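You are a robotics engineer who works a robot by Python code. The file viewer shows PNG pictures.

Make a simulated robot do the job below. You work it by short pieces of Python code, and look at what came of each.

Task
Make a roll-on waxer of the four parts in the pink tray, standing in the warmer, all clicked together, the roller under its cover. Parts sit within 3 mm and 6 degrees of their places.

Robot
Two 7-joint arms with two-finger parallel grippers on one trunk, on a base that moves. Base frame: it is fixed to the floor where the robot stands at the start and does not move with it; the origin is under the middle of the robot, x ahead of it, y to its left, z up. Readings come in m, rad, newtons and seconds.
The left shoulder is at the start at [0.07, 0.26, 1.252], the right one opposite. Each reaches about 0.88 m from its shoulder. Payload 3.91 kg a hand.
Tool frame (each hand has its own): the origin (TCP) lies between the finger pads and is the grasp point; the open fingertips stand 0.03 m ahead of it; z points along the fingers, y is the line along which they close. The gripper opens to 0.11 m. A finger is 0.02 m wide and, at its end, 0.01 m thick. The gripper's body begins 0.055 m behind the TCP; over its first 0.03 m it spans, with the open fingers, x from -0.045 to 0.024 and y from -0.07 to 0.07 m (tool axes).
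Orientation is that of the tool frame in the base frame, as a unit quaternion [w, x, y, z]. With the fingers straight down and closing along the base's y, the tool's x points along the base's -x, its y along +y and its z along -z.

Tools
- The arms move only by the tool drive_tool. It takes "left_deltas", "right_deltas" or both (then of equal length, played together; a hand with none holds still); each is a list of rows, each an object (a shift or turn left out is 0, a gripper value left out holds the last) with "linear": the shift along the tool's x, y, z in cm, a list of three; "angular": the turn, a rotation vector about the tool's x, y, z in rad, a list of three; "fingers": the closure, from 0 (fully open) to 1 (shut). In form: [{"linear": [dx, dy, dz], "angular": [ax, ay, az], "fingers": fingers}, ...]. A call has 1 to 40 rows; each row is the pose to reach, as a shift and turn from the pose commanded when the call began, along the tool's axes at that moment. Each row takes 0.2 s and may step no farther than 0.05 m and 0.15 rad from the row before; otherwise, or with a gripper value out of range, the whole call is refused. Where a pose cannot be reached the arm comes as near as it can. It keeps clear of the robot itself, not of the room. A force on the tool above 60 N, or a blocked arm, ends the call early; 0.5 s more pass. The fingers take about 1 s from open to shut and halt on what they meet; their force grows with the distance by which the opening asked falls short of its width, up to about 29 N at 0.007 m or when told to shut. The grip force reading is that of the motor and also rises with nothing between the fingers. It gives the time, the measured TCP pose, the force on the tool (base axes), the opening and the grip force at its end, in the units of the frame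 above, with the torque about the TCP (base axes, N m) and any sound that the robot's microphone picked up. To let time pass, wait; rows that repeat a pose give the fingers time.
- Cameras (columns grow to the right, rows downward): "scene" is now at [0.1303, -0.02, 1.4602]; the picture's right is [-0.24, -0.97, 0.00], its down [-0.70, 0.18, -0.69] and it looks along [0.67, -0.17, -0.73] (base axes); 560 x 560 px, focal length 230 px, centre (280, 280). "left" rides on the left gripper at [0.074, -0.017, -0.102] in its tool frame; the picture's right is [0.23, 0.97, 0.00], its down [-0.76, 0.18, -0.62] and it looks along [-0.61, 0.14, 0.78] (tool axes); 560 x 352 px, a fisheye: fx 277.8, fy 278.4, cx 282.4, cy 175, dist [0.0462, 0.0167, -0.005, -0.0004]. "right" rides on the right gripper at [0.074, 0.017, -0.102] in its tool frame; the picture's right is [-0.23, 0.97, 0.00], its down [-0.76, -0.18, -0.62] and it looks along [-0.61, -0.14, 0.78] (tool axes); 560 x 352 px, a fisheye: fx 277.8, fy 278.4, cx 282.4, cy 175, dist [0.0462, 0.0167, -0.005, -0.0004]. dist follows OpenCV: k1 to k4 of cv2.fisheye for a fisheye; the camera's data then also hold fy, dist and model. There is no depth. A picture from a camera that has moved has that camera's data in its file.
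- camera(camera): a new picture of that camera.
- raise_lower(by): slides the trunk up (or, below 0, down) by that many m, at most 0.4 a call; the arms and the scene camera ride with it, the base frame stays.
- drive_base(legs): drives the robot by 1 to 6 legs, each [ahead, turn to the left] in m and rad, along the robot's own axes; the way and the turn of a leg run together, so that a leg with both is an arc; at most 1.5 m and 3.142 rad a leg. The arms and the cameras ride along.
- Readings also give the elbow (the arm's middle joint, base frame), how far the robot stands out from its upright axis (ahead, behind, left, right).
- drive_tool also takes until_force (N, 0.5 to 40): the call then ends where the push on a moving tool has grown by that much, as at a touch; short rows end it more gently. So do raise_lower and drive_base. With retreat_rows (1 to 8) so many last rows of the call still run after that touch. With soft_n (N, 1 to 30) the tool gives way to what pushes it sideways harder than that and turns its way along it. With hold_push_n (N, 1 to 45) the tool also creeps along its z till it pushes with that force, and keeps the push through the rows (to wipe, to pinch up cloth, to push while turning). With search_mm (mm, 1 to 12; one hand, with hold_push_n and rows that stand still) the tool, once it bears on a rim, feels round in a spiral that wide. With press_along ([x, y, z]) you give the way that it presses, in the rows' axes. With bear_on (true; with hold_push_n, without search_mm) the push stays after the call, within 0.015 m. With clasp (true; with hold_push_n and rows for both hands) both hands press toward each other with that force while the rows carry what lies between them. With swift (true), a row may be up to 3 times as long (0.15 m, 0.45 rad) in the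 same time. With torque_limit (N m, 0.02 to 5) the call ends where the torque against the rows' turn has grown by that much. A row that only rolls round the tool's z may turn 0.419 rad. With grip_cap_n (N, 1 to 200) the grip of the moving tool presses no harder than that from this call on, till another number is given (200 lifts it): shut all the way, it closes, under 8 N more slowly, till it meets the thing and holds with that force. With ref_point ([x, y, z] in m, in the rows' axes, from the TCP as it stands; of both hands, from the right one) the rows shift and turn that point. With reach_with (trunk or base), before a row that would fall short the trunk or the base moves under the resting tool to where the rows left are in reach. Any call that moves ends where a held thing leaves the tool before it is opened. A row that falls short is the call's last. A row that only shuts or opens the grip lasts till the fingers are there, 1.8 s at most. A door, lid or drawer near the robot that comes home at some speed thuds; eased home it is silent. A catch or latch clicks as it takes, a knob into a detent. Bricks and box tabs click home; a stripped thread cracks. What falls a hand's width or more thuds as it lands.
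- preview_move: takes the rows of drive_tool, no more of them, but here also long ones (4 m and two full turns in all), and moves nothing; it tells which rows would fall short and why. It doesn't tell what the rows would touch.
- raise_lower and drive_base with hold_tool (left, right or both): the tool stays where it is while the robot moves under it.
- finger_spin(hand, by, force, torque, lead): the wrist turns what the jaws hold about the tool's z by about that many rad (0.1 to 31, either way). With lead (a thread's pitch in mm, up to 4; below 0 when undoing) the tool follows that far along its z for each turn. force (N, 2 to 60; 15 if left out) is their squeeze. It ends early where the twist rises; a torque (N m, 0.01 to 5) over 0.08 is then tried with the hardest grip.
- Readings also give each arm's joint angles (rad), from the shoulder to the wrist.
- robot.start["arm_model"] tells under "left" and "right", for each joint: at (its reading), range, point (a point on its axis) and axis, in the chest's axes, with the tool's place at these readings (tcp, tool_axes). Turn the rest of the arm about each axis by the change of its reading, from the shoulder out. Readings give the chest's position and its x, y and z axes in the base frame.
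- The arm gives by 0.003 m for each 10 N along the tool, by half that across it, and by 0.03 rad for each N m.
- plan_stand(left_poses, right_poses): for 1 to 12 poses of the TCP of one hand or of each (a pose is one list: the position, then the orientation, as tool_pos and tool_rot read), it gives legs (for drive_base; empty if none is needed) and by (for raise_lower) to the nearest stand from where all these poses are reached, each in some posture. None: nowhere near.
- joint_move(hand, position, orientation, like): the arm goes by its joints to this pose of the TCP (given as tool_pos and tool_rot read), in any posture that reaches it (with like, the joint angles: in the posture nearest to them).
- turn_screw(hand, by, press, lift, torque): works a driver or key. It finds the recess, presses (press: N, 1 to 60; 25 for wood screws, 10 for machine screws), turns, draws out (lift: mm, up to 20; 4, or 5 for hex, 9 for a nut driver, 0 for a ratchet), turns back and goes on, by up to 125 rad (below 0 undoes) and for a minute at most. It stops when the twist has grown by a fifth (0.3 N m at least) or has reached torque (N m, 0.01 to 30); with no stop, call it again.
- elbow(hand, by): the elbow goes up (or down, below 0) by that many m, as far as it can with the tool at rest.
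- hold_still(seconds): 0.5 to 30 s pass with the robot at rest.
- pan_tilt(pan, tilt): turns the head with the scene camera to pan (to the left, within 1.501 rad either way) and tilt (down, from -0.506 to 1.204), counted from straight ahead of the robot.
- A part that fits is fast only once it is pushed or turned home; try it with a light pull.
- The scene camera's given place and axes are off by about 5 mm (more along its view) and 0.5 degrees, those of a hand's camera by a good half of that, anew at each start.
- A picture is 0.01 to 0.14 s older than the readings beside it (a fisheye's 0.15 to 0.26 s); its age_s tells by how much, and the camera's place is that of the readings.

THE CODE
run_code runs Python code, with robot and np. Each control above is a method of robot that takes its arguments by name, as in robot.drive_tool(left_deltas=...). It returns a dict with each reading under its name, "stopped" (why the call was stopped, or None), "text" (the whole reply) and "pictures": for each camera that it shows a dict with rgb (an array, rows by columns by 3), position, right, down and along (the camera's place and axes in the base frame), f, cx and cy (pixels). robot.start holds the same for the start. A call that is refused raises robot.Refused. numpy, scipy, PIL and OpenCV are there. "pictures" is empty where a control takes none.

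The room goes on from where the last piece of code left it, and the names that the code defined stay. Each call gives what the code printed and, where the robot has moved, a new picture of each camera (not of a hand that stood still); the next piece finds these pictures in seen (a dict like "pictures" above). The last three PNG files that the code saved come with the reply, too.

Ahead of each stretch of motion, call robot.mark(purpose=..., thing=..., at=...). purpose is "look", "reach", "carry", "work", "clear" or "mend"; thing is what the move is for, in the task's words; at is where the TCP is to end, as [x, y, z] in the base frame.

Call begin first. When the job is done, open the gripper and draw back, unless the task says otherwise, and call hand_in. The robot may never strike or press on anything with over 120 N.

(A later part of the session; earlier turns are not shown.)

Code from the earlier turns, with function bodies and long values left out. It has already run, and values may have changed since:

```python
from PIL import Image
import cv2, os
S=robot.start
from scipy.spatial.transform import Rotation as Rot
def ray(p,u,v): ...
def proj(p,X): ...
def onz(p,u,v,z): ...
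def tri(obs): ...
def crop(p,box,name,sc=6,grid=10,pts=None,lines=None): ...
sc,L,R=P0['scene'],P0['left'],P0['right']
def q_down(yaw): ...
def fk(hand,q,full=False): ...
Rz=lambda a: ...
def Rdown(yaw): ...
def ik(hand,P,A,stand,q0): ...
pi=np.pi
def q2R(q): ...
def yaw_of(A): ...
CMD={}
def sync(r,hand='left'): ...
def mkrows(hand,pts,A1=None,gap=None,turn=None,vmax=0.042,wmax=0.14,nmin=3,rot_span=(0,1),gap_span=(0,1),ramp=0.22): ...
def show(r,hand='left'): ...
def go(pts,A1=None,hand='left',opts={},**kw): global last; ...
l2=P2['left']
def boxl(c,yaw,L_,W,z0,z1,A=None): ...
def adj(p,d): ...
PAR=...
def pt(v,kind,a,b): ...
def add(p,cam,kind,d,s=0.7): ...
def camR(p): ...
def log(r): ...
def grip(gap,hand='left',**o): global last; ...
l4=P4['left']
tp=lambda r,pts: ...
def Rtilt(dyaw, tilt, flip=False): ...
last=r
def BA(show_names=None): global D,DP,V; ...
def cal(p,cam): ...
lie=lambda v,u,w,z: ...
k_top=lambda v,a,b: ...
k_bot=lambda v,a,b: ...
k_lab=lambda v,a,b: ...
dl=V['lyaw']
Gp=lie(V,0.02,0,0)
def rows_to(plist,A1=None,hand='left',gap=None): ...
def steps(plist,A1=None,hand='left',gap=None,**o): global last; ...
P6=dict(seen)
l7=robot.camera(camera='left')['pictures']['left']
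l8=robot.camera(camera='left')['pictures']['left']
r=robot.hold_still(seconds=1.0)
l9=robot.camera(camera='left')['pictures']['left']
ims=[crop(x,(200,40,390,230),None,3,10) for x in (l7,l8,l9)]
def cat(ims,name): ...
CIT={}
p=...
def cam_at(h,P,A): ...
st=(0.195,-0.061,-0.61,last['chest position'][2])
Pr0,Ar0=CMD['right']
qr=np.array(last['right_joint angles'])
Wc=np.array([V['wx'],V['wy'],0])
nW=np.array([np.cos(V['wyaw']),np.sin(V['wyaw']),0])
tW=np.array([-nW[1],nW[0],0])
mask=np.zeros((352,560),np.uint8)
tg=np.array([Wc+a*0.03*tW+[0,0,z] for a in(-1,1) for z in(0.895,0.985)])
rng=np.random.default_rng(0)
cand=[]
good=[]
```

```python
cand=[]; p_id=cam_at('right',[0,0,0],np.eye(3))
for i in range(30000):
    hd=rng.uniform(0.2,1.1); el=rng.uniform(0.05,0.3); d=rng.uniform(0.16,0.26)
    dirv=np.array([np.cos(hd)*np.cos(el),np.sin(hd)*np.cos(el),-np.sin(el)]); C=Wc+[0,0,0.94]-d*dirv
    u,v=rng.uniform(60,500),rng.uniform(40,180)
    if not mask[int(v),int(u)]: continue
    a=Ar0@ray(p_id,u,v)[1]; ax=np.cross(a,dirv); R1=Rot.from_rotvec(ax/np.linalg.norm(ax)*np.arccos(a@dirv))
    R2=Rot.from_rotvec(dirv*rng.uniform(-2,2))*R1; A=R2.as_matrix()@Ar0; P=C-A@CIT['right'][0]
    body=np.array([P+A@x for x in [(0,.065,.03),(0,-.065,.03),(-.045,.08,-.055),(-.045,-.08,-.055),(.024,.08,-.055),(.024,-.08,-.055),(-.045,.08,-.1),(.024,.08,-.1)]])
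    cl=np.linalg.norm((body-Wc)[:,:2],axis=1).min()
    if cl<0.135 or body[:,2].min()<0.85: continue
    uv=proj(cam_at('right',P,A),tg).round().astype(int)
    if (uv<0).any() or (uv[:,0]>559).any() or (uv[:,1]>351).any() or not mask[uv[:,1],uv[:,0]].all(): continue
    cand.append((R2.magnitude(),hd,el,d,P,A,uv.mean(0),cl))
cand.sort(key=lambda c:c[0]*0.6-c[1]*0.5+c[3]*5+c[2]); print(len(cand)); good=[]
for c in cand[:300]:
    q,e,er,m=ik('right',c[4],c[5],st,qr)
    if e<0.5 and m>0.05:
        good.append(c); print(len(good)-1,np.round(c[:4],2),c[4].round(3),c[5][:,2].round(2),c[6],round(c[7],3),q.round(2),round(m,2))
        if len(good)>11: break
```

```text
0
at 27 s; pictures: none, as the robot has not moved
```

```python
cand=[]; nT=np.array([0.9896,0.1437,0])
BODY=np.array([(0,.065,.03),(0,-.065,.03),(-.045,.08,-.055),(-.045,-.08,-.055),(.024,.08,-.055),(.024,-.08,-.055),(-.045,.08,-.1),(.024,.08,-.1)])
for i in range(30000):
    hd=rng.uniform(0.2,1.1); el=rng.uniform(0.05,0.35); d=rng.uniform(0.18,0.29)
    dirv=np.array([np.cos(hd)*np.cos(el),np.sin(hd)*np.cos(el),-np.sin(el)]); C=Wc+[0,0,0.94]-d*dirv
    u,v=rng.uniform(60,500),rng.uniform(40,180)
    if not mask[int(v),int(u)]: continue
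    a=Ar0@ray(p_id,u,v)[1]; ax=np.cross(a,dirv); R1=Rot.from_rotvec(ax/np.linalg.norm(ax)*np.arccos(a@dirv))
    R2=Rot.from_rotvec(dirv*rng.uniform(-3,3))*R1; A=R2.as_matrix()@Ar0; P=C-A@CIT['right'][0]
    body=P+BODY@A.T
    cl=(np.linalg.norm((body-Wc)[:,:2],axis=1)+0.025*(body[:,2]<0.96)).min()
    if cl<0.125 or ((body[:,2]<0.84)&(body@nT>0.47)).any(): continue
    uv=proj(cam_at('right',P,A),tg).round().astype(int)
    if (uv<0).any() or (uv[:,0]>559).any() or (uv[:,1]>351).any() or not mask[uv[:,1],uv[:,0]].all(): continue
    cand.append((R2.magnitude(),hd,el,d,P,A,uv.mean(0),cl))
cand.sort(key=lambda c:c[0]*0.4-c[1]*0.5+c[3]*5+c[2]); print(len(cand)); good=[]
for c in cand[:300]:
    q,e,er,m=ik('right',c[4],c[5],st,qr)
    if e<0.5 and m>0.05:
        good.append(c); print(len(good)-1,np.round(c[:4],2),c[4].round(3),c[5][:,2].round(2),c[6],round(c[7],3),q.round(2),round(m,2))
        if len(good)>11: break
```

```text
2237
0 [1.72 1.05 0.08 0.24] [ 0.501 -0.487  0.895] [-0.23  0.97  0.11] [497.75  85.25] 0.129 [ 1.39  0.52 -1.98  1.12 -0.23  1.83 -2.62] 0.18
1 [1.5  1.1  0.17 0.25] [ 0.516 -0.512  0.899] [-0.25  0.96 -0.1 ] [484.5  77. ] 0.134 [ 1.53  0.46 -2.18  1.04 -0.13  1.83 -2.71] 0.18
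2 [0.89 1.09 0.33 0.27] [ 0.551 -0.563  0.915] [-0.25  0.72 -0.65] [496.25  97.75] 0.153 [ 1.61  0.34 -2.42  0.74  1.06  1.87 -2.18] 0.14
3 [1.69 1.07 0.06 0.26] [ 0.575 -0.517  0.903] [0.15 0.98 0.1 ] [339.25  80.5 ] 0.138 [ 1.23  0.55 -1.67  1.01  0.08  1.58 -2.72] 0.28
4 [1.5  1.01 0.06 0.28] [ 0.599 -0.549  0.944] [ 0.32  0.94 -0.15] [305.5   53.75] 0.128 [ 1.41  0.5  -2.1   0.84  1.17  1.36 -2.74] 0.26
5 [1.47 0.89 0.1  0.26] [ 0.501 -0.493  0.881] [-0.03  0.99 -0.14] [478.75  81.  ] 0.136 [ 1.5   0.64 -2.12  1.32  0.01  1.48 -2.72] 0.28
6 [1.57 0.88 0.06 0.26] [ 0.492 -0.485  0.88 ] [-0.08  1.   -0.03] [487.   97.5] 0.14 [ 1.42  0.64 -2.03  1.3  -0.03  1.57 -2.72] 0.28
7 [0.83 1.02 0.29 0.29] [ 0.543 -0.576  0.913] [-0.16  0.67 -0.72] [498.   117.75] 0.171 [ 1.6   0.36 -2.44  0.71  1.39  1.85 -2.06] 0.07
8 [1.57 0.97 0.06 0.27] [ 0.549 -0.516  0.894] [ 0.15  0.99 -0.01] [377.    81.75] 0.14 [ 1.32  0.63 -1.87  1.15  0.23  1.49 -2.72] 0.28
9 [1.36 1.08 0.14 0.29] [ 0.588 -0.553  0.928] [ 0.11  0.96 -0.26] [347.75  79.  ] 0.128 [ 1.42  0.48 -2.    0.81  0.77  1.65 -2.73] 0.27
10 [2.03 1.1  0.11 0.24] [ 0.587 -0.497  0.917] [0.42 0.88 0.23] [284.   82.5] 0.133 [ 0.94  0.6  -1.    1.24 -0.69  1.14 -2.71] 0.3
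11 [1.9  1.02 0.11 0.24] [ 0.615 -0.527  1.004] [0.31 0.92 0.24] [170.  44.] 0.127 [ 1.2   0.44 -1.56  0.85  1.15  1.44 -2.74] 0.26
at 27 s; pictures: none, as the robot has not moved
```

```python
def ease(n,ramp=0.25):
    t=np.arange(1,n+1)/n; vm=1/(1-ramp)
    return np.where(t<ramp,vm*t*t/(2*ramp),np.where(t>1-ramp,1-vm*(1-t)**2/(2*ramp),vm*(t-ramp/2)))
def pose_rows(hand,poses):
    p0,A0=CMD[hand]
    return [{'linear':(A0.T@(P-p0)*100).tolist(),'angular':Rot.from_matrix(A0.T@A).as_rotvec().tolist()} for P,A in poses]
def slerp(A0,A1,e): return A0@Rot.from_rotvec(Rot.from_matrix(A0.T@A1).as_rotvec()*e).as_matrix()
A_ins=Rtilt(V['wyaw']-pi,-pi/2); P_ins=Wc+0.0205*nW+[0,0,0.992]
p0,A0=CMD['left']; w0=p0-0.19*A0[:,2]; w1=P_ins-0.19*A_ins[:,2]
n=26; LP=[]
for e in ease(n):
    A=slerp(A0,A_ins,e); w=w0+(w1-w0)*e+np.array([-0.015,0.02,0.085])*np.sin(pi*e**1.5)
    LP.append((w+0.19*A[:,2],A))
cor=np.array([(x,y,z) for x in(-0.073,-0.04,0,0.04) for y in(-.035,0,.035) for z in(.008,.033)])
for P,A in LP[::2]+[LP[-1]]:
    X=P+cor@A.T; loc=np.c_[np.abs((X-Wc)@nW)-0.019,np.abs((X-Wc)@tW)-0.032,X[:,2]-0.908]
    print(P.round(3),'clear',np.linalg.norm(np.maximum(loc,0),axis=1).min().round(3),'minz',X[:,2].min().round(3))
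PR,AR=good[5][4],good[5][5]
RP=[(Pr0+(PR-Pr0)*e,slerp(Ar0,AR,e)) for e in ease(n)]
print(robot.preview_move(left_deltas=pose_rows('left',LP),right_deltas=pose_rows('right',RP))['text'])
```

```text
[ 0.837 -0.311  0.859] clear 0.134 minz 0.826
[ 0.833 -0.322  0.859] clear 0.126 minz 0.822
[ 0.822 -0.343  0.865] clear 0.111 minz 0.82
[ 0.803 -0.369  0.882] clear 0.088 minz 0.826
[ 0.778 -0.392  0.91 ] clear 0.064 minz 0.843
[ 0.751 -0.409  0.943] clear 0.04 minz 0.867
[ 0.724 -0.417  0.977] clear 0.025 minz 0.894
[ 0.699 -0.42   1.006] clear 0.032 minz 0.919
[ 0.679 -0.416  1.024] clear 0.033 minz 0.936
[ 0.666 -0.408  1.027] clear 0.035 minz 0.942
[ 0.66  -0.398  1.016] clear 0.029 minz 0.935
[ 0.66  -0.389  1.002] clear 0.019 minz 0.926
[ 0.66  -0.384  0.993] clear 0.012 minz 0.92
[ 0.661 -0.384  0.992] clear 0.011 minz 0.919
every row is in reach
at 27 s; pictures: scene
```

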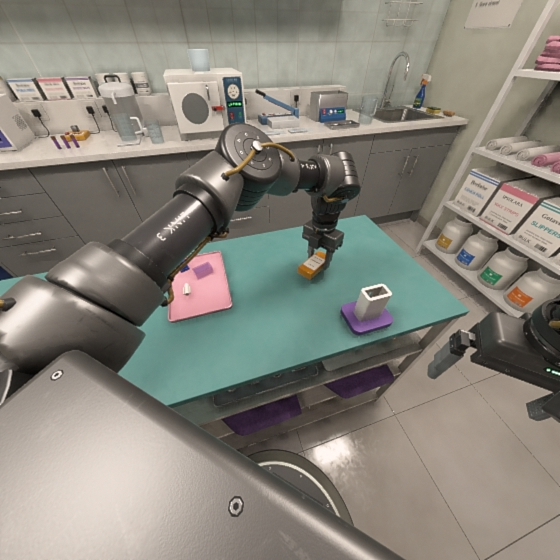

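```python
LP=[]
for e in ease(n):
    A=slerp(A0,A_ins,e); w=w0+(w1-w0)*e+np.array([-0.015,0.02,0.088])*np.sin(pi*e**1.3)
    LP.append((w+0.19*A[:,2],A))
kw=dict(left_deltas=pose_rows('left',LP),right_deltas=pose_rows('right',RP))
pv=robot.preview_move(**kw)['text']; print(pv)
if 'every row' in pv:
    robot.mark(purpose='mend',thing='the wax cartridge, turned upright over the warmer',at=P_ins.tolist())
    r=robot.drive_tool(**kw); last=r; show(r); show(r,'right')
    if r['stopped']: sync(r); sync(r,'right')
    else: CMD['left']=[LP[-1][0],LP[-1][1]]; CMD['right']=[PR,AR]; log(r)
```

```text
every row is in reach
t 33.1 stopped None pos [0.6622, -0.3834, 0.9941] yaw 2.8927 z [-0.9894 -0.1452  0.0041] F [0.2, -0.5, -1.4] T [0.0, -0.03, -0.07] gap 0.0496 29.2 q [1.459, 0.157, -1.74, 0.798, -0.098, 1.74, -1.883]
   >> left joints allow a turn about the tool's z of: [1.571, -4.538]
   >> right joints allow a turn about the tool's z of: [6.109, -1.571]
t 33.1 stopped None pos [0.5025, -0.4928, 0.8817] yaw 6.1143 z [-0.0293  0.9909 -0.1316] F [-0.7, 0.0, 0.1] T [0.0, 0.0, 0.02] gap 0.1098 0.1 q [1.501, 0.646, -2.084, 1.325, -0.117, 1.477, -2.813]
   >> left joints allow a turn about the tool's z of: [1.571, -4.538]
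   >> right joints allow a turn about the tool's z of: [6.109, -1.571]
   meas-cmd mm [1.7 0.2 2.1] rot [ 0.0011  0.0043 -0.001 ]
at 33 s; pictures: scene, right, left
```

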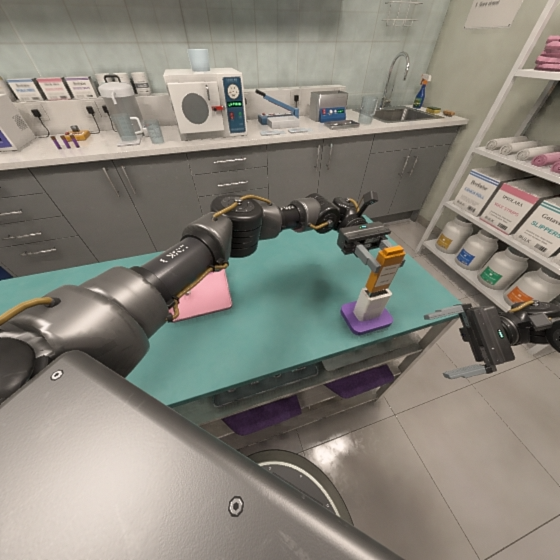

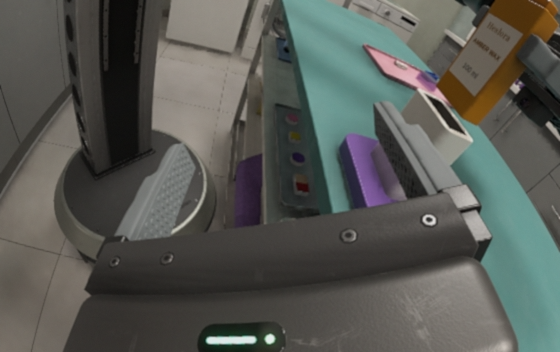

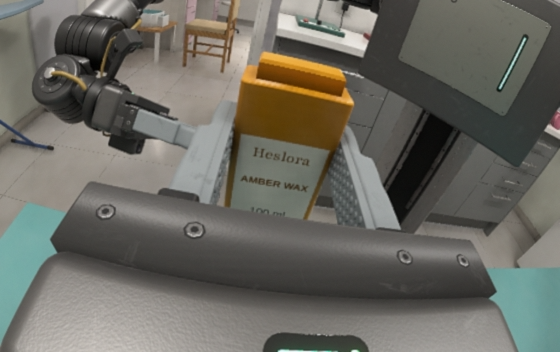

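```python
def snap(cam,n=4):
    ps=[robot.camera(camera=cam)['pictures'][cam] for i in range(n)]
    p=dict(ps[-1]); p['rgb']=np.mean([np.asarray(x['rgb'],float) for x in ps],axis=0); return p
def virt(p,X,f=2400,size=(900,900),up=(0,0,1),gamma=1.0):
    C=np.asarray(p['position']); al=np.array(X)-C; al/=np.linalg.norm(al); rt=np.cross(al,up); rt/=np.linalg.norm(rt); dn=np.cross(al,rt)
    u,v=np.meshgrid(np.arange(size[0])-size[0]/2,np.arange(size[1])-size[1]/2)
    uv=proj(p,C+al+(u.reshape(-1,1)*rt+v.reshape(-1,1)*dn)/f).reshape(size[1],size[0],2).astype(np.float32)
    im=cv2.remap(np.asarray(p['rgb'],np.float32),uv[...,0],uv[...,1],cv2.INTER_LANCZOS4).clip(0,255)
    return dict(rgb=255*(im/255)**gamma,position=C,right=rt,down=dn,along=al,f=f,cx=size[0]/2,cy=size[1]/2,src=p)
def vshow(vp,name,**k): return crop(vp,(0,0,vp['rgb'].shape[1],vp['rgb'].shape[0]),name,1,50,**k)
def back(vp,u,v):
    o,d=ray(vp,u,v); return tuple(proj(vp['src'],o+d)[0])
r10=snap('right'); s10=snap('scene'); G10=last
vr=virt(cal(r10,'right'),Wc+[0,0,0.94],2000,(800,1000),gamma=0.75); vshow(vr,'a.png')
vs=virt(cal(s10,'scene'),Wc+[0,0,0.94],4000,(800,1000),gamma=0.75); vshow(vs,'b.png')
```

```text
at 33 s; pictures: a.png, b.png
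```

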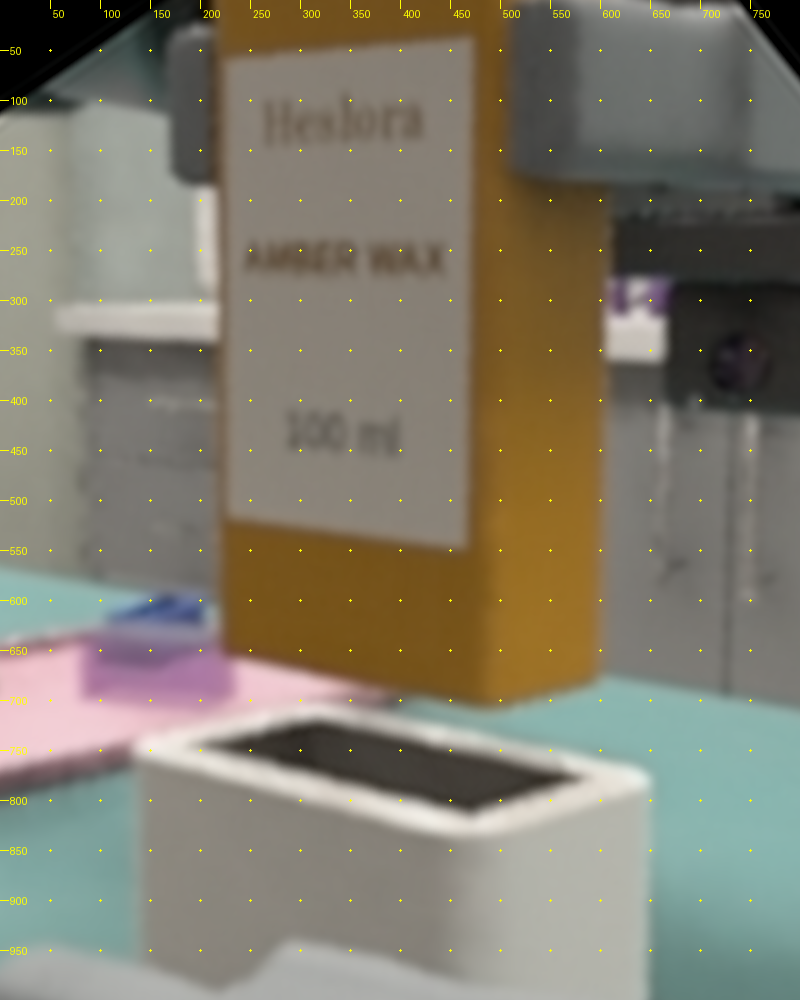

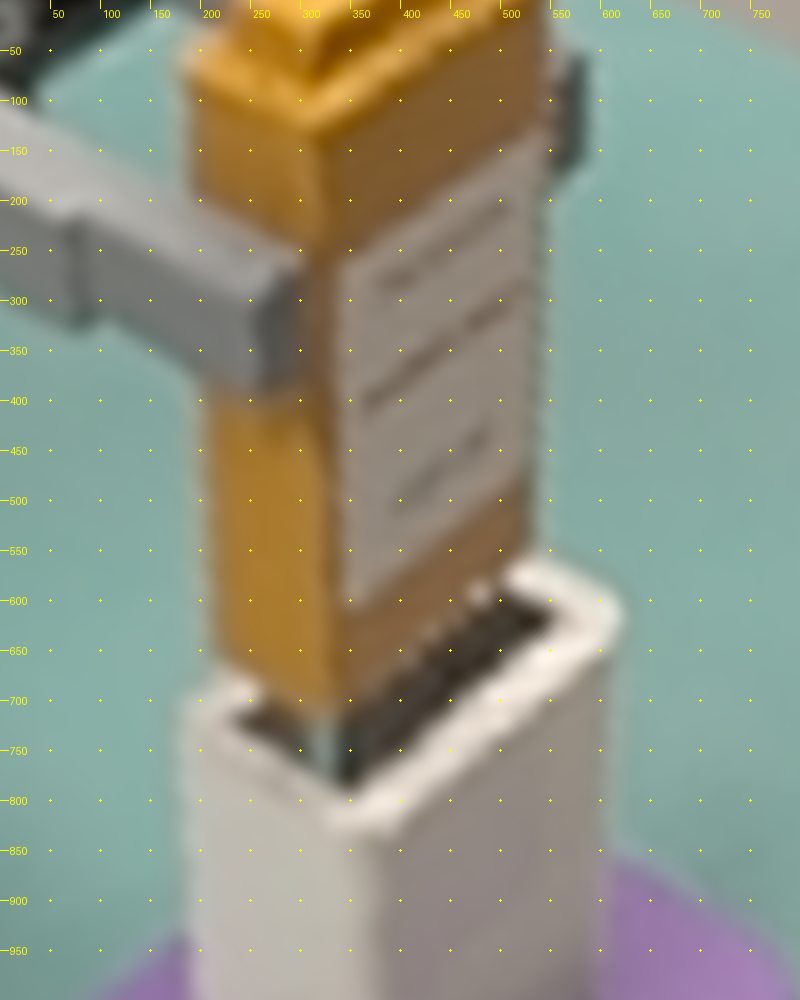

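```python
def addv(vp,p,cam,kind,d,s=0.6): add(p,cam,kind,{k:back(vp,*uv) for k,uv in d.items()},s)
PAR.update(ux=(0.002,.01),uy=(0.001,.01),uz=(0.921,.01),uyaw=(0.146,.01),upitch=(0.004,.01),uroll=(0,.01))
def up_(v,x,y,z): return np.array([v['wx']+v['ux'],v['wy']+v['uy'],v['uz']])+Rz(v['uyaw'])@[x+z*v['upitch'],y+z*v['uroll'],z]
k_ub=lambda v,a,b:up_(v,a*(v['cW']/2-.0005),b*(v['cL']/2-.0005),0)
k_ul=lambda v,a,b:up_(v,-v['cW']/2-.0002,b*v['laW']/2,v['cH']/2+(v['la1'] if a>0 else v['la0']))
addv(vr,r10,'right',k_ub,dict(NL=(218,655),NR=(488,710),FR=(599,682)))
addv(vr,r10,'right',k_ul,dict(FL=(223,59),FR=(474,35),NR=(469,551),NL=(228,518)),.4)
addv(vr,r10,'right','wi',dict(NL=(192,746),FL=(315,718),FR=(592,777),NR=(470,813)))
addv(vs,s10,'scene',k_ul,dict(FL=(338,263),FR=(540,128),NR=(528,466),NL=(345,612)))
addv(vs,s10,'scene',k_ub,dict(FL=(214,660),NL=(328,728)))
addv(vs,s10,'scene','wi',dict(FL=(222,718),NL=(348,797),NR=(562,622)))
BA('uwic')
```

```text
{'cx': (0.7851, 0.0008), 'cy': (0.0547, 0.001), 'cyaw': (-0.0467, 0.0071), 'cL': (0.0494, 0.0004), 'cW': (0.0233, 0.0003), 'cH': (0.105, 0.0006), 'wx': (0.64, 0.0011), 'wy': (-0.3859, 0.001), 'wyaw': (0.1451, 0.008), 'wL': (0.0619, 0.0015), 'wW': (0.0363, 0.0013), 'wz': (0.9067, 0.0011), 'iL': (0.0506, 0.0005), 'iW': (0.0244, 0.0005), 'ux': (0.0036, 0.0006), 'uy': (0.0007, 0.0007), 'uz': (0.9184, 0.0011), 'uyaw': (0.1481, 0.0076), 'upitch': (0.0048, 0.0069), 'uroll': (-0.002, 0.0067)}
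left [-0.0004  0.0007  0.0031 -0.0019 -0.0006  0.0038] [0.0012 0.0012 0.0016 0.0027 0.0025 0.0027]
right [ 0.0029 -0.     -0.0043 -0.0001  0.002  -0.003 ] [0.0015 0.0013 0.0019 0.0031 0.0029 0.003 ]
scene [-0.0005  0.0008  0.0018 -0.0035  0.0012 -0.0039] [0.003  0.0028 0.0027 0.0044 0.0044 0.0039]
rms 0.5 worst [(15, [494.0, 193.0], [-0.6, 1.9]), (36, [551.0, 257.0], [-1.6, 0.0]), (57, [502.7, 179.0], [1.5, 0.6]), (14, [513.0, 162.5], [1.5, 0.0])]
at 33 s; pictures: none, as the robot has not moved
```

```python
robot.mark(purpose='carry',thing='the wax cartridge, into the warmer',at=[0.657,-0.3845,0.92])
p=CMD['left'][0]+[-0.0033,-0.0008,-0.008]
r=go([p],Rot.from_rotvec([0,-0.003,0]).as_matrix()@A_ins); log(r)
r11=snap('right'); s11=snap('scene')
def target(z0,z1,L_=None,W=None): return boxl(Wc,V['wyaw'],W or V['cW'],L_ or V['cL'],z0,z1)
Wc=np.array([V['wx'],V['wy'],0])
vr=virt(adj(r11,D['right']+DP[id(r10)]),Wc+[0,0,0.92],3000,(900,800),gamma=0.75); vshow(vr,'a.png',lines=target(0.9067,0.95))
vs=virt(adj(s11,D['scene']+DP[id(s10)]),Wc+[0,0,0.92],6000,(900,800),gamma=0.75); vshow(vs,'b.png',lines=target(0.9067,0.95))
```

```text
t 34.2 stopped None pos [0.6583, -0.3837, 0.9853] yaw 2.7509 z [-0.9894 -0.1453  0.0027] F [0.9, -0.1, -0.9] T [0.02, -0.01, -0.02] gap 0.0496 29.0 q [1.447, 0.154, -1.749, 0.798, -0.089, 1.733, -1.888]
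   >> left joints allow a turn about the tool's z of: [1.571, -4.712]
   meas-cmd mm [1.1 0.7 1.3] rot [ 0.0012  0.0059 -0.0009]
at 34 s; pictures: scene, left, a.png, b.png
```

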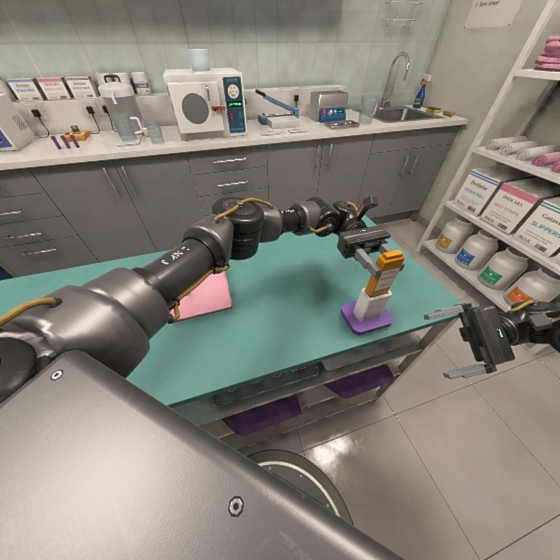

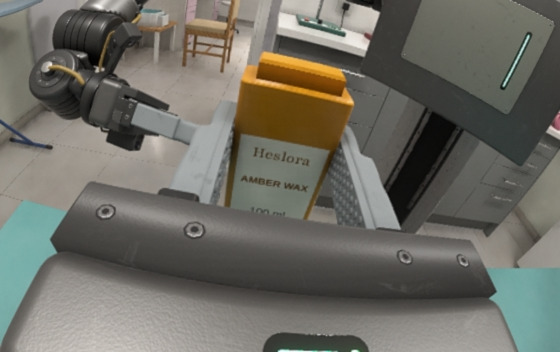

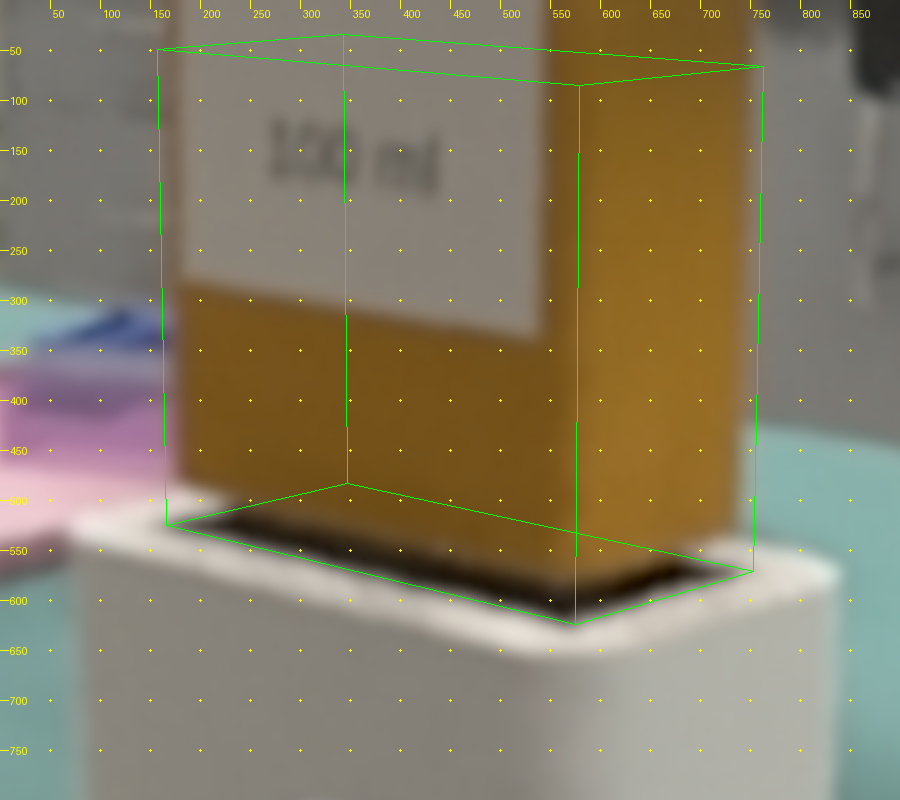

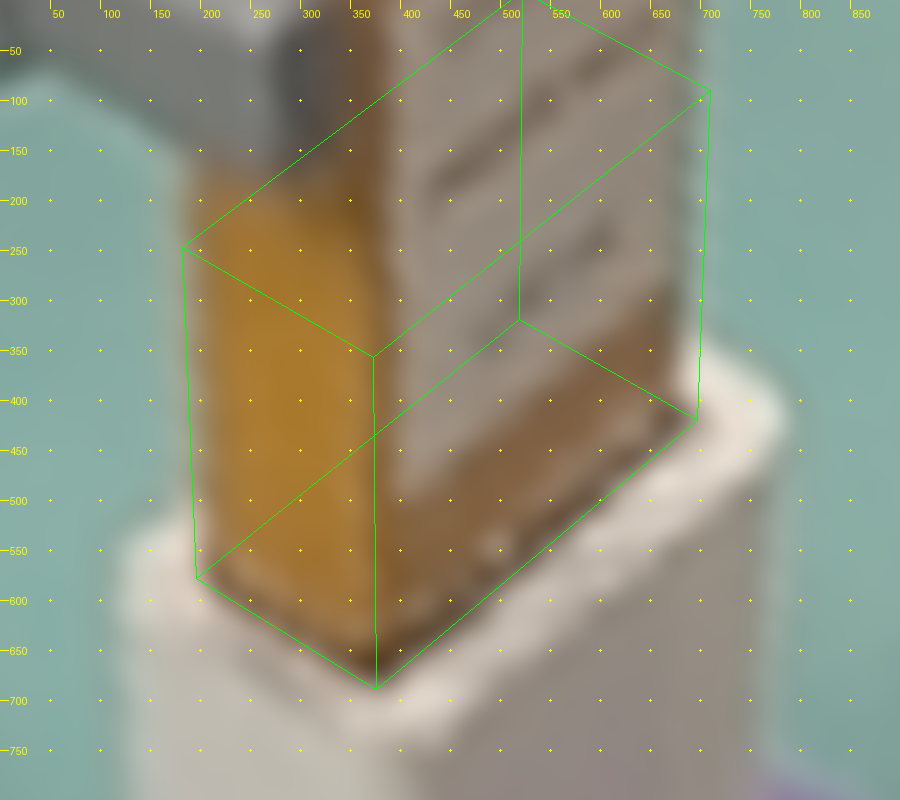

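```python
p=CMD['left'][0].copy()
pl=[[p[0],p[1],z] for z in (0.982,0.980,0.978,0.975,0.97,0.95,0.93,0.9225,0.9195)]
print(robot.preview_move(left_deltas=rows_to(pl)[0])['text'])
r=steps(pl,until_force=4); log(r)
```

```text
every row is in reach
t 36.9 stopped stopped in row 7 (left hand): the force on the tool changed by as much as was asked; the commanded pose now lies on the row's line, as far along as the tool got pos [0.6566, -0.384, 0.9525] yaw 0.0736 z [-0.9892 -0.1467 -0.0056] F [-0.6, 0.4, -0.1] T [0.05, -0.02, -0.08] gap 0.0496 28.7 q [1.403, 0.12, -1.792, 0.73, -0.04, 1.759, -1.904]
   >> left joints allow a turn about the tool's z of: [1.396, -4.712]
   >> stopped in row 7 (left hand): the force on the tool changed by as much as was asked; the commanded pose now lies on the row's line, as far along as the tool got
at 37 s; pictures: scene, left
```

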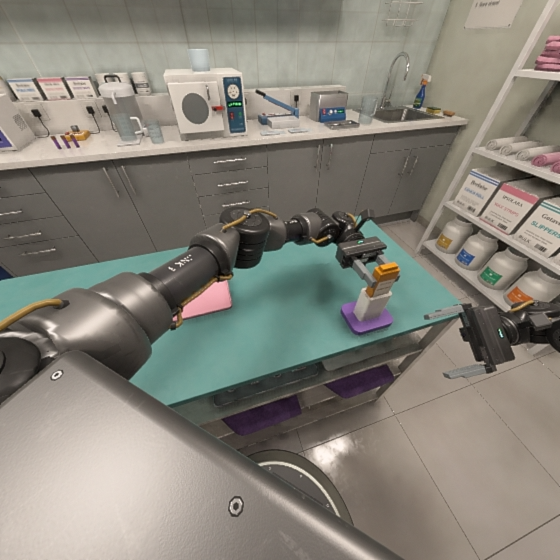

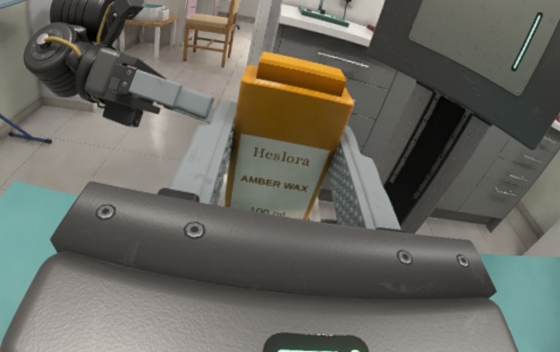

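```python
CMD['left']=[np.array([p[0],p[1],0.952]),Rot.from_rotvec([0,-0.003,0]).as_matrix()@A_ins]
pl=[[p[0]+0.0005,p[1],z] for z in np.linspace(0.949,0.920,9)]
r=steps(pl,Rot.from_rotvec([0,-0.001,0]).as_matrix()@A_ins,until_force=8); log(r)
r12=snap('right')
vr=virt(adj(r12,D['right']+DP[id(r10)]),Wc+[0,0,0.92],3000,(900,900),gamma=0.75); vshow(vr,'a.png',lines=target(0.9067,0.95))
```

```text
t 39.3 stopped None pos [0.657, -0.3846, 0.9192] yaw 0.0722 z [-0.9896 -0.1439 -0.0028] F [-1.2, 1.2, -1.4] T [-0.02, 0.06, -0.07] gap 0.0496 28.8 q [1.347, 0.075, -1.826, 0.621, 0.0, 1.812, -1.922]
   >> left joints allow a turn about the tool's z of: [1.222, -4.538]
   meas-cmd mm [-0.7 -0.2 -0.8] rot [ 0.0002 -0.0018 -0.0023]
at 39 s; pictures: scene, left, a.png
```

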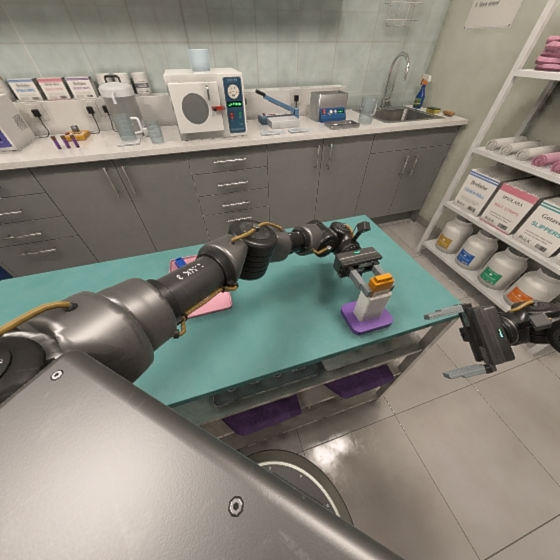

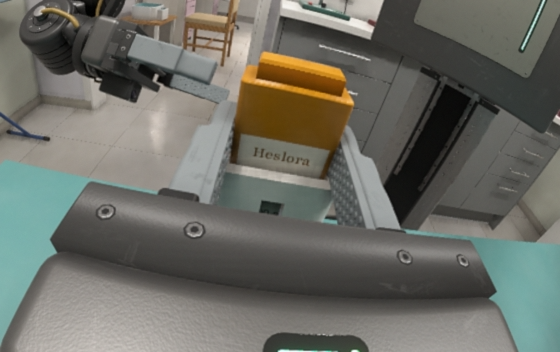

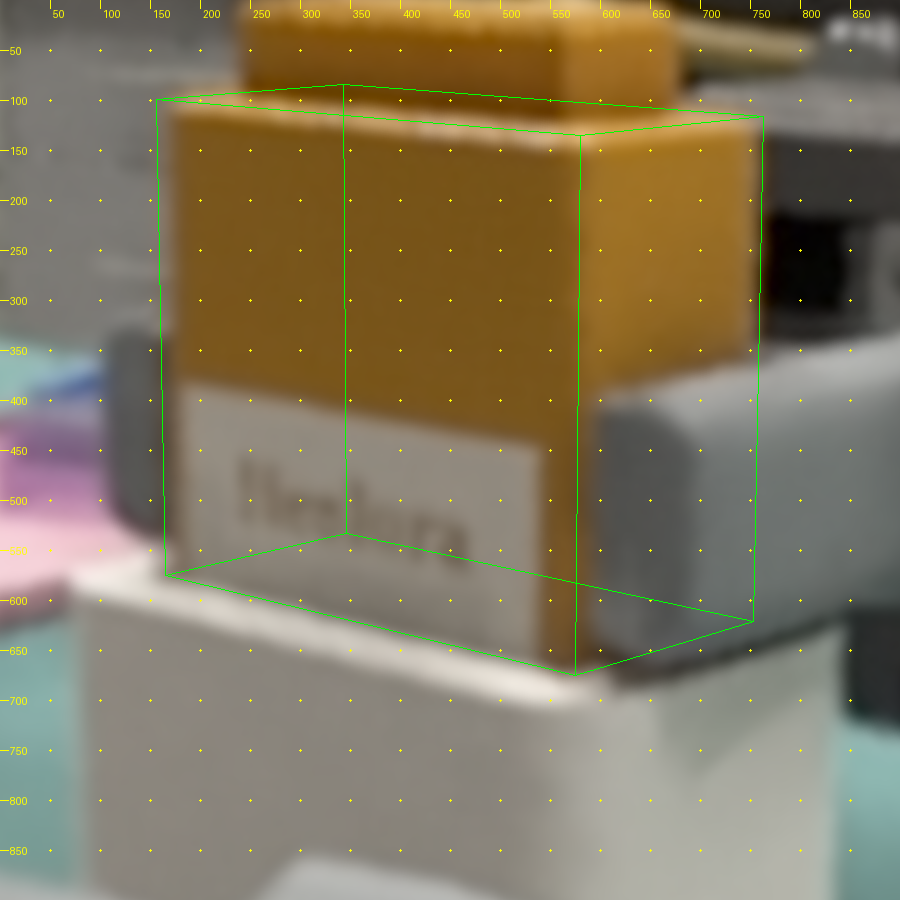

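```python
robot.mark(purpose='clear',thing='the wax cartridge',at=CMD['left'][0].tolist())
r=grip(0.064); log(r)
r13=snap('right'); l13=snap('left')
vr=virt(adj(r13,D['right']+DP[id(r10)]),Wc+[0,0,0.92],3000,(900,700),gamma=0.75); vshow(vr,'a.png')
crop(l13,(210,100,370,230),'b.png',7,10)
```

```text
t 39.8 stopped None pos [0.6603, -0.3848, 0.9206] yaw 0.0736 z [-0.9892 -0.1467 -0.0028] F [0.6, -0.7, -0.5] T [-0.03, 0.01, 0.0] gap 0.0644 0.0 q [1.347, 0.072, -1.826, 0.611, 0.0, 1.819, -1.92]
   >> left_mean force: [-0.28, 0.41, -0.72]
   >> right_mean force: [-0.12, 0.03, 0.2]
   >> left joints allow a turn about the tool's z of: [1.222, -4.538]
   meas-cmd mm [ 2.6 -0.4  0.6] rot [ 0.0002 -0.0018  0.0005]
at 40 s; pictures: scene, left, a.png, b.png
```

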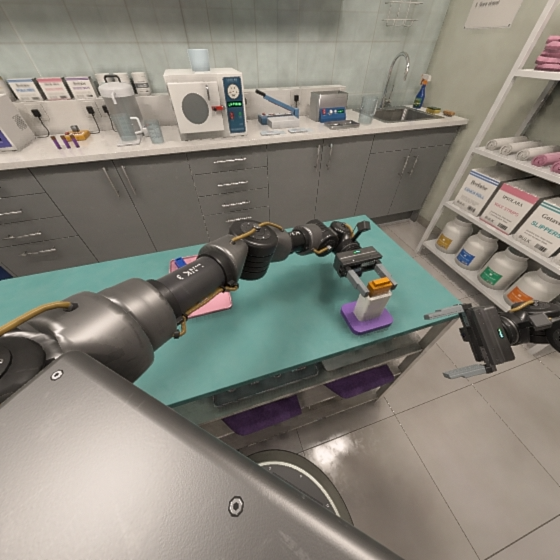

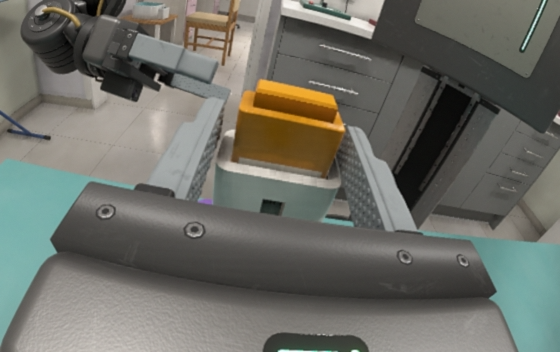

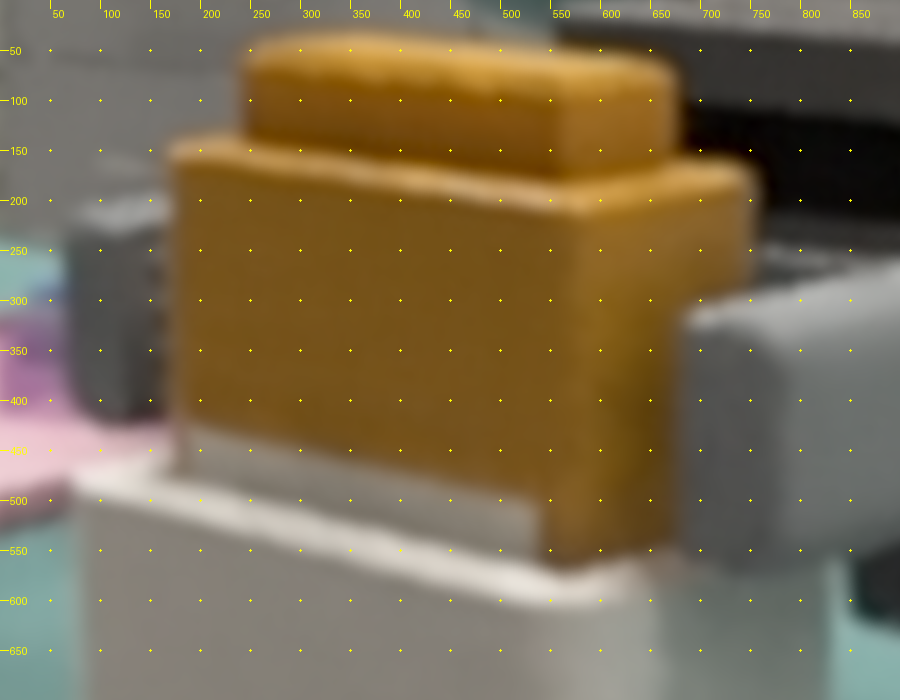

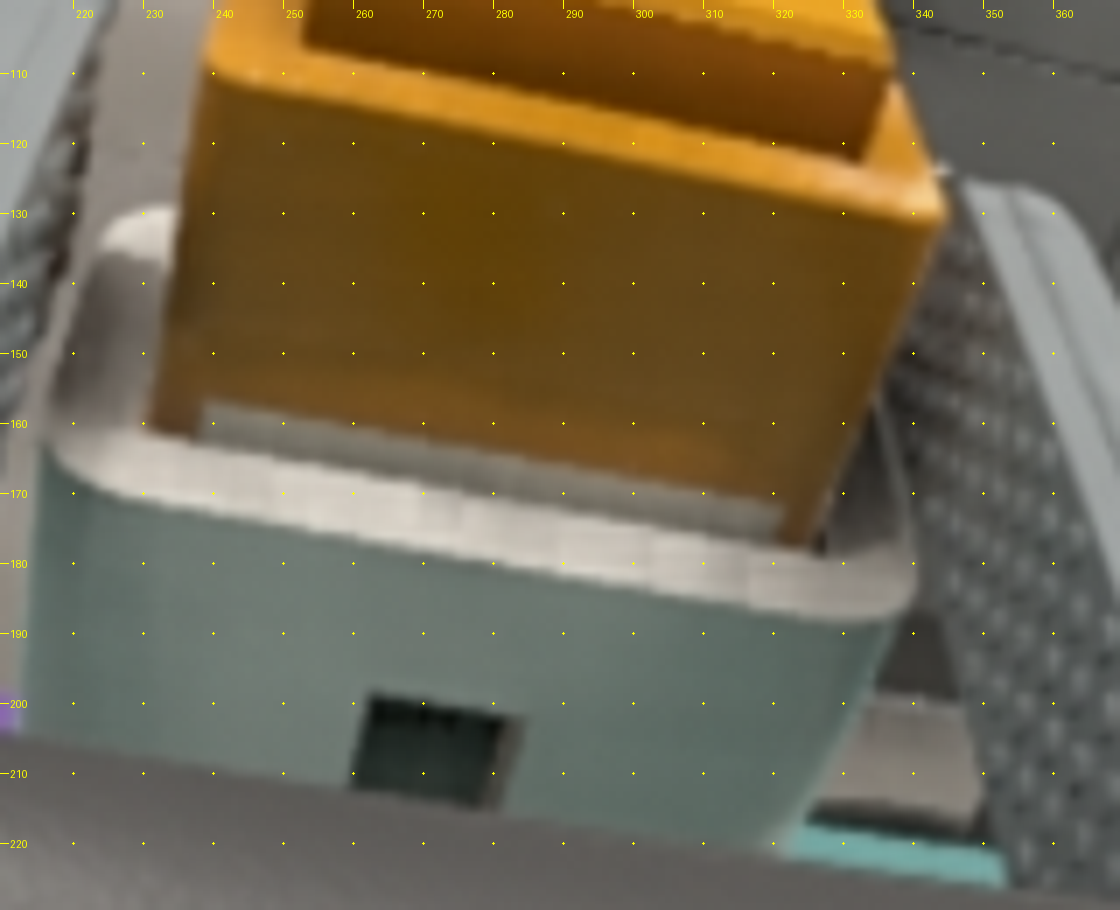

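```python
p=CMD['left'][0].copy(); p[0]-=0.003; p[1]-=0.0003
robot.mark(purpose='reach',thing='the wax cartridge',at=[p[0],p[1],0.931])
r=go([[p[0],p[1],0.931]]); log(r)
r=grip(0); log(r)
robot.mark(purpose='work',thing='the wax cartridge, pressed home in the warmer',at=[p[0],p[1],0.92])
r=steps([[p[0],p[1],z] for z in np.linspace(0.9295,0.9185,9)],until_force=25); log(r)
r14=snap('right')
vr=virt(adj(r14,D['right']+DP[id(r10)]),Wc+[0,0,0.92],3000,(900,700),gamma=0.75); vshow(vr,'a.png')
```

```text
t 40.7 stopped None pos [0.655, -0.3841, 0.9318] yaw 6.0343 z [-0.9894 -0.1452 -0.0041] F [-0.7, -0.1, -0.1] T [-0.01, -0.01, -0.01] gap 0.0644 0.1 q [1.367, 0.098, -1.815, 0.681, -0.005, 1.778, -1.908]
   >> left joints allow a turn about the tool's z of: [1.222, -4.712]
   meas-cmd mm [0.3 0.6 0.8] rot [-0.0011 -0.0033 -0.001 ]
t 41.9 stopped None pos [0.6548, -0.3842, 0.9316] yaw 5.891 z [-0.9898 -0.1425 -0.0027] F [-0.1, 0.9, 0.7] T [-0.01, 0.01, 0.01] gap 0.0496 29.1 q [1.365, 0.096, -1.813, 0.677, -0.003, 1.78, -1.908]
   >> left_mean force: [-0.09, 0.27, 0.39]
   >> right_mean force: [0.08, -0.1, 0.27]
   >> left joints allow a turn about the tool's z of: [1.222, -4.712]
   meas-cmd mm [0.1 0.5 0.6] rot [-0.0012 -0.0019 -0.0037]
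t 44.1 stopped stopped in row 8 (left hand): the force on the tool changed by as much as was asked; the commanded pose now lies on the row's line, as far along as the tool got pos [0.6552, -0.3841, 0.9315] yaw 5.2482 z [-0.9896 -0.1438 -0.0012] F [-1.6, -0.7, 2.9] T [-0.06, 0.1, 0.01] gap 0.0496 28.6 q [1.363, 0.094, -1.812, 0.672, 0.003, 1.785, -1.902]
   >> left joints allow a turn about the tool's z of: [1.222, -4.712]
   >> stopped in row 8 (left hand): the force on the tool changed by as much as was asked; the commanded pose now lies on the row's line, as far along as the tool got
at 44 s; pictures: scene, left, a.png
```

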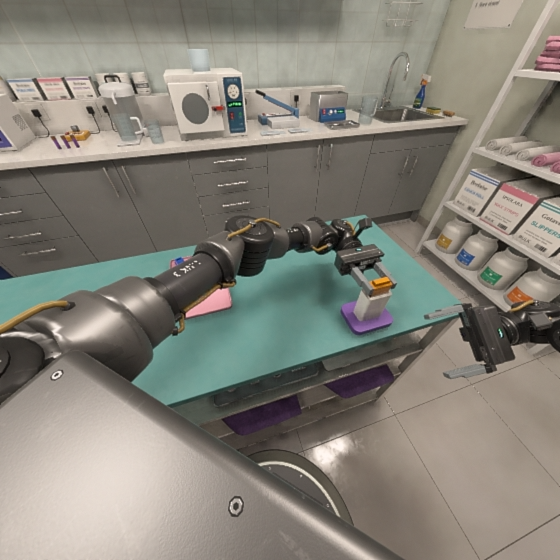

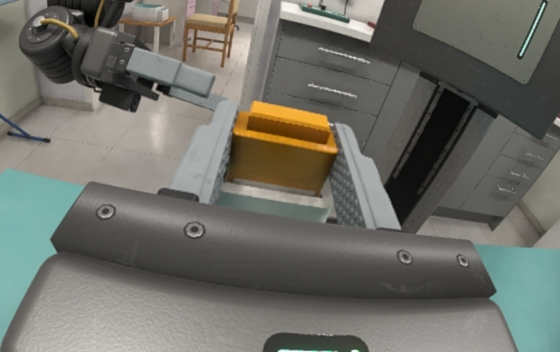

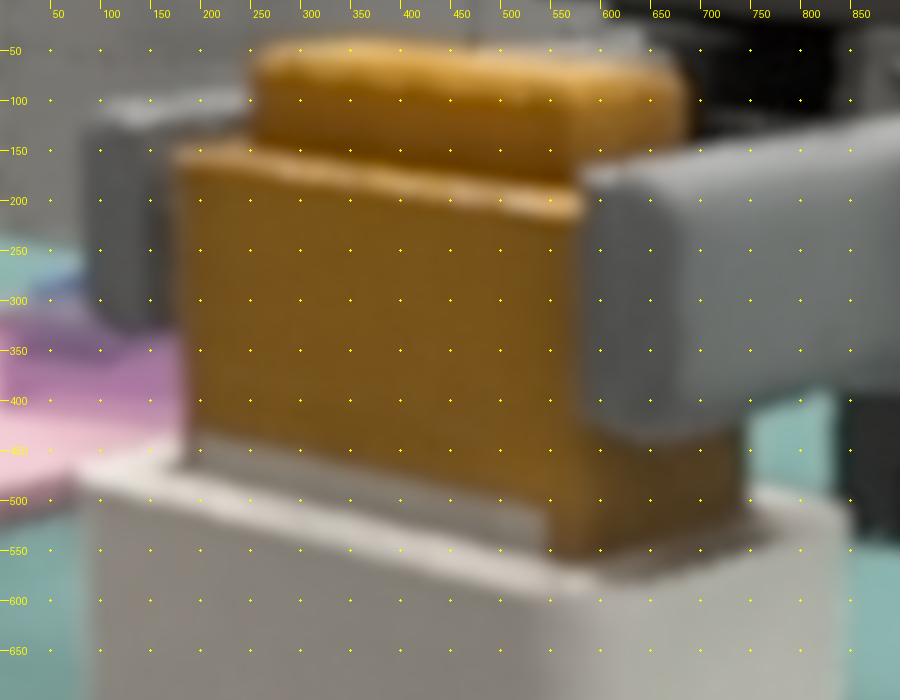

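```python
CMD['left']=[np.array([p[0],p[1],0.9305]),Rot.from_rotvec([0,-0.001,0]).as_matrix()@A_ins]
def onplane(p_,u,v,X0,n_):
    o,d=ray(p_,u,v); return o+d*((X0-o)@n_)/(d@n_)
F0=Wc+nW*0.0182
for nm,pp,pts in [('l4',cal(l4,'left'),[(463,39),(471.5,31.7),(442,29),(449,23),(449,8.5),(430,27),(475,39)]),('l2',cal(l2,'left'),[(545.5,237),(549.5,236.5),(532.5,218),(535,215.5),(520,205.5),(550,244)])]:
    for u,v in pts:
        X=onplane(pp,u,v,F0,nW); print(nm,(u,v),round((X-Wc)@tW,4),round(X[2],4))
s14=snap('scene'); l14=snap('left')
a=virt(adj(s11,D['scene']+DP[id(s10)]),Wc+[0,0,0.86],3000,(700,700),gamma=0.75); b=virt(adj(s14,D['scene']+DP[id(s10)]),Wc+[0,0,0.86],3000,(700,700),gamma=0.75)
cat([vshow(a,None),vshow(b,None)],'a.png')
a=virt(adj(r13,D['right']+DP[id(r10)]),Wc+[0,0,0.87],1200,(700,800),gamma=0.75); b=virt(adj(r14,D['right']+DP[id(r10)]),Wc+[0,0,0.87],1200,(700,800),gamma=0.75)
cat([vshow(a,None),vshow(b,None)],'b.png')
print(r13['position'],r14['position'],r13['along'],r14['along'])
```

```text
l4 (463, 39) 0.0049 0.8897
l4 (471.5, 31.7) -0.0068 0.8903
l4 (442, 29) 0.0038 0.844
l4 (449, 23) -0.007 0.8447
l4 (449, 8.5) -0.0269 0.8174
l4 (430, 27) 0.0074 0.8194
l4 (475, 39) -0.0006 0.9042
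l2 (545.5, 237) 0.0017 0.8907
l2 (549.5, 236.5) -0.0091 0.8908
l2 (532.5, 218) 0.0005 0.8495
l2 (535, 215.5) -0.0108 0.8444
l2 (520, 205.5) 0.0087 0.8196
l2 (550, 244) 0.0025 0.9049
[ 0.4775 -0.585   0.9676] [ 0.4768 -0.5854  0.9675] [ 0.1929  0.7025 -0.685 ] [ 0.1945  0.7031 -0.6839]
at 44 s; pictures: a.png, b.png
```

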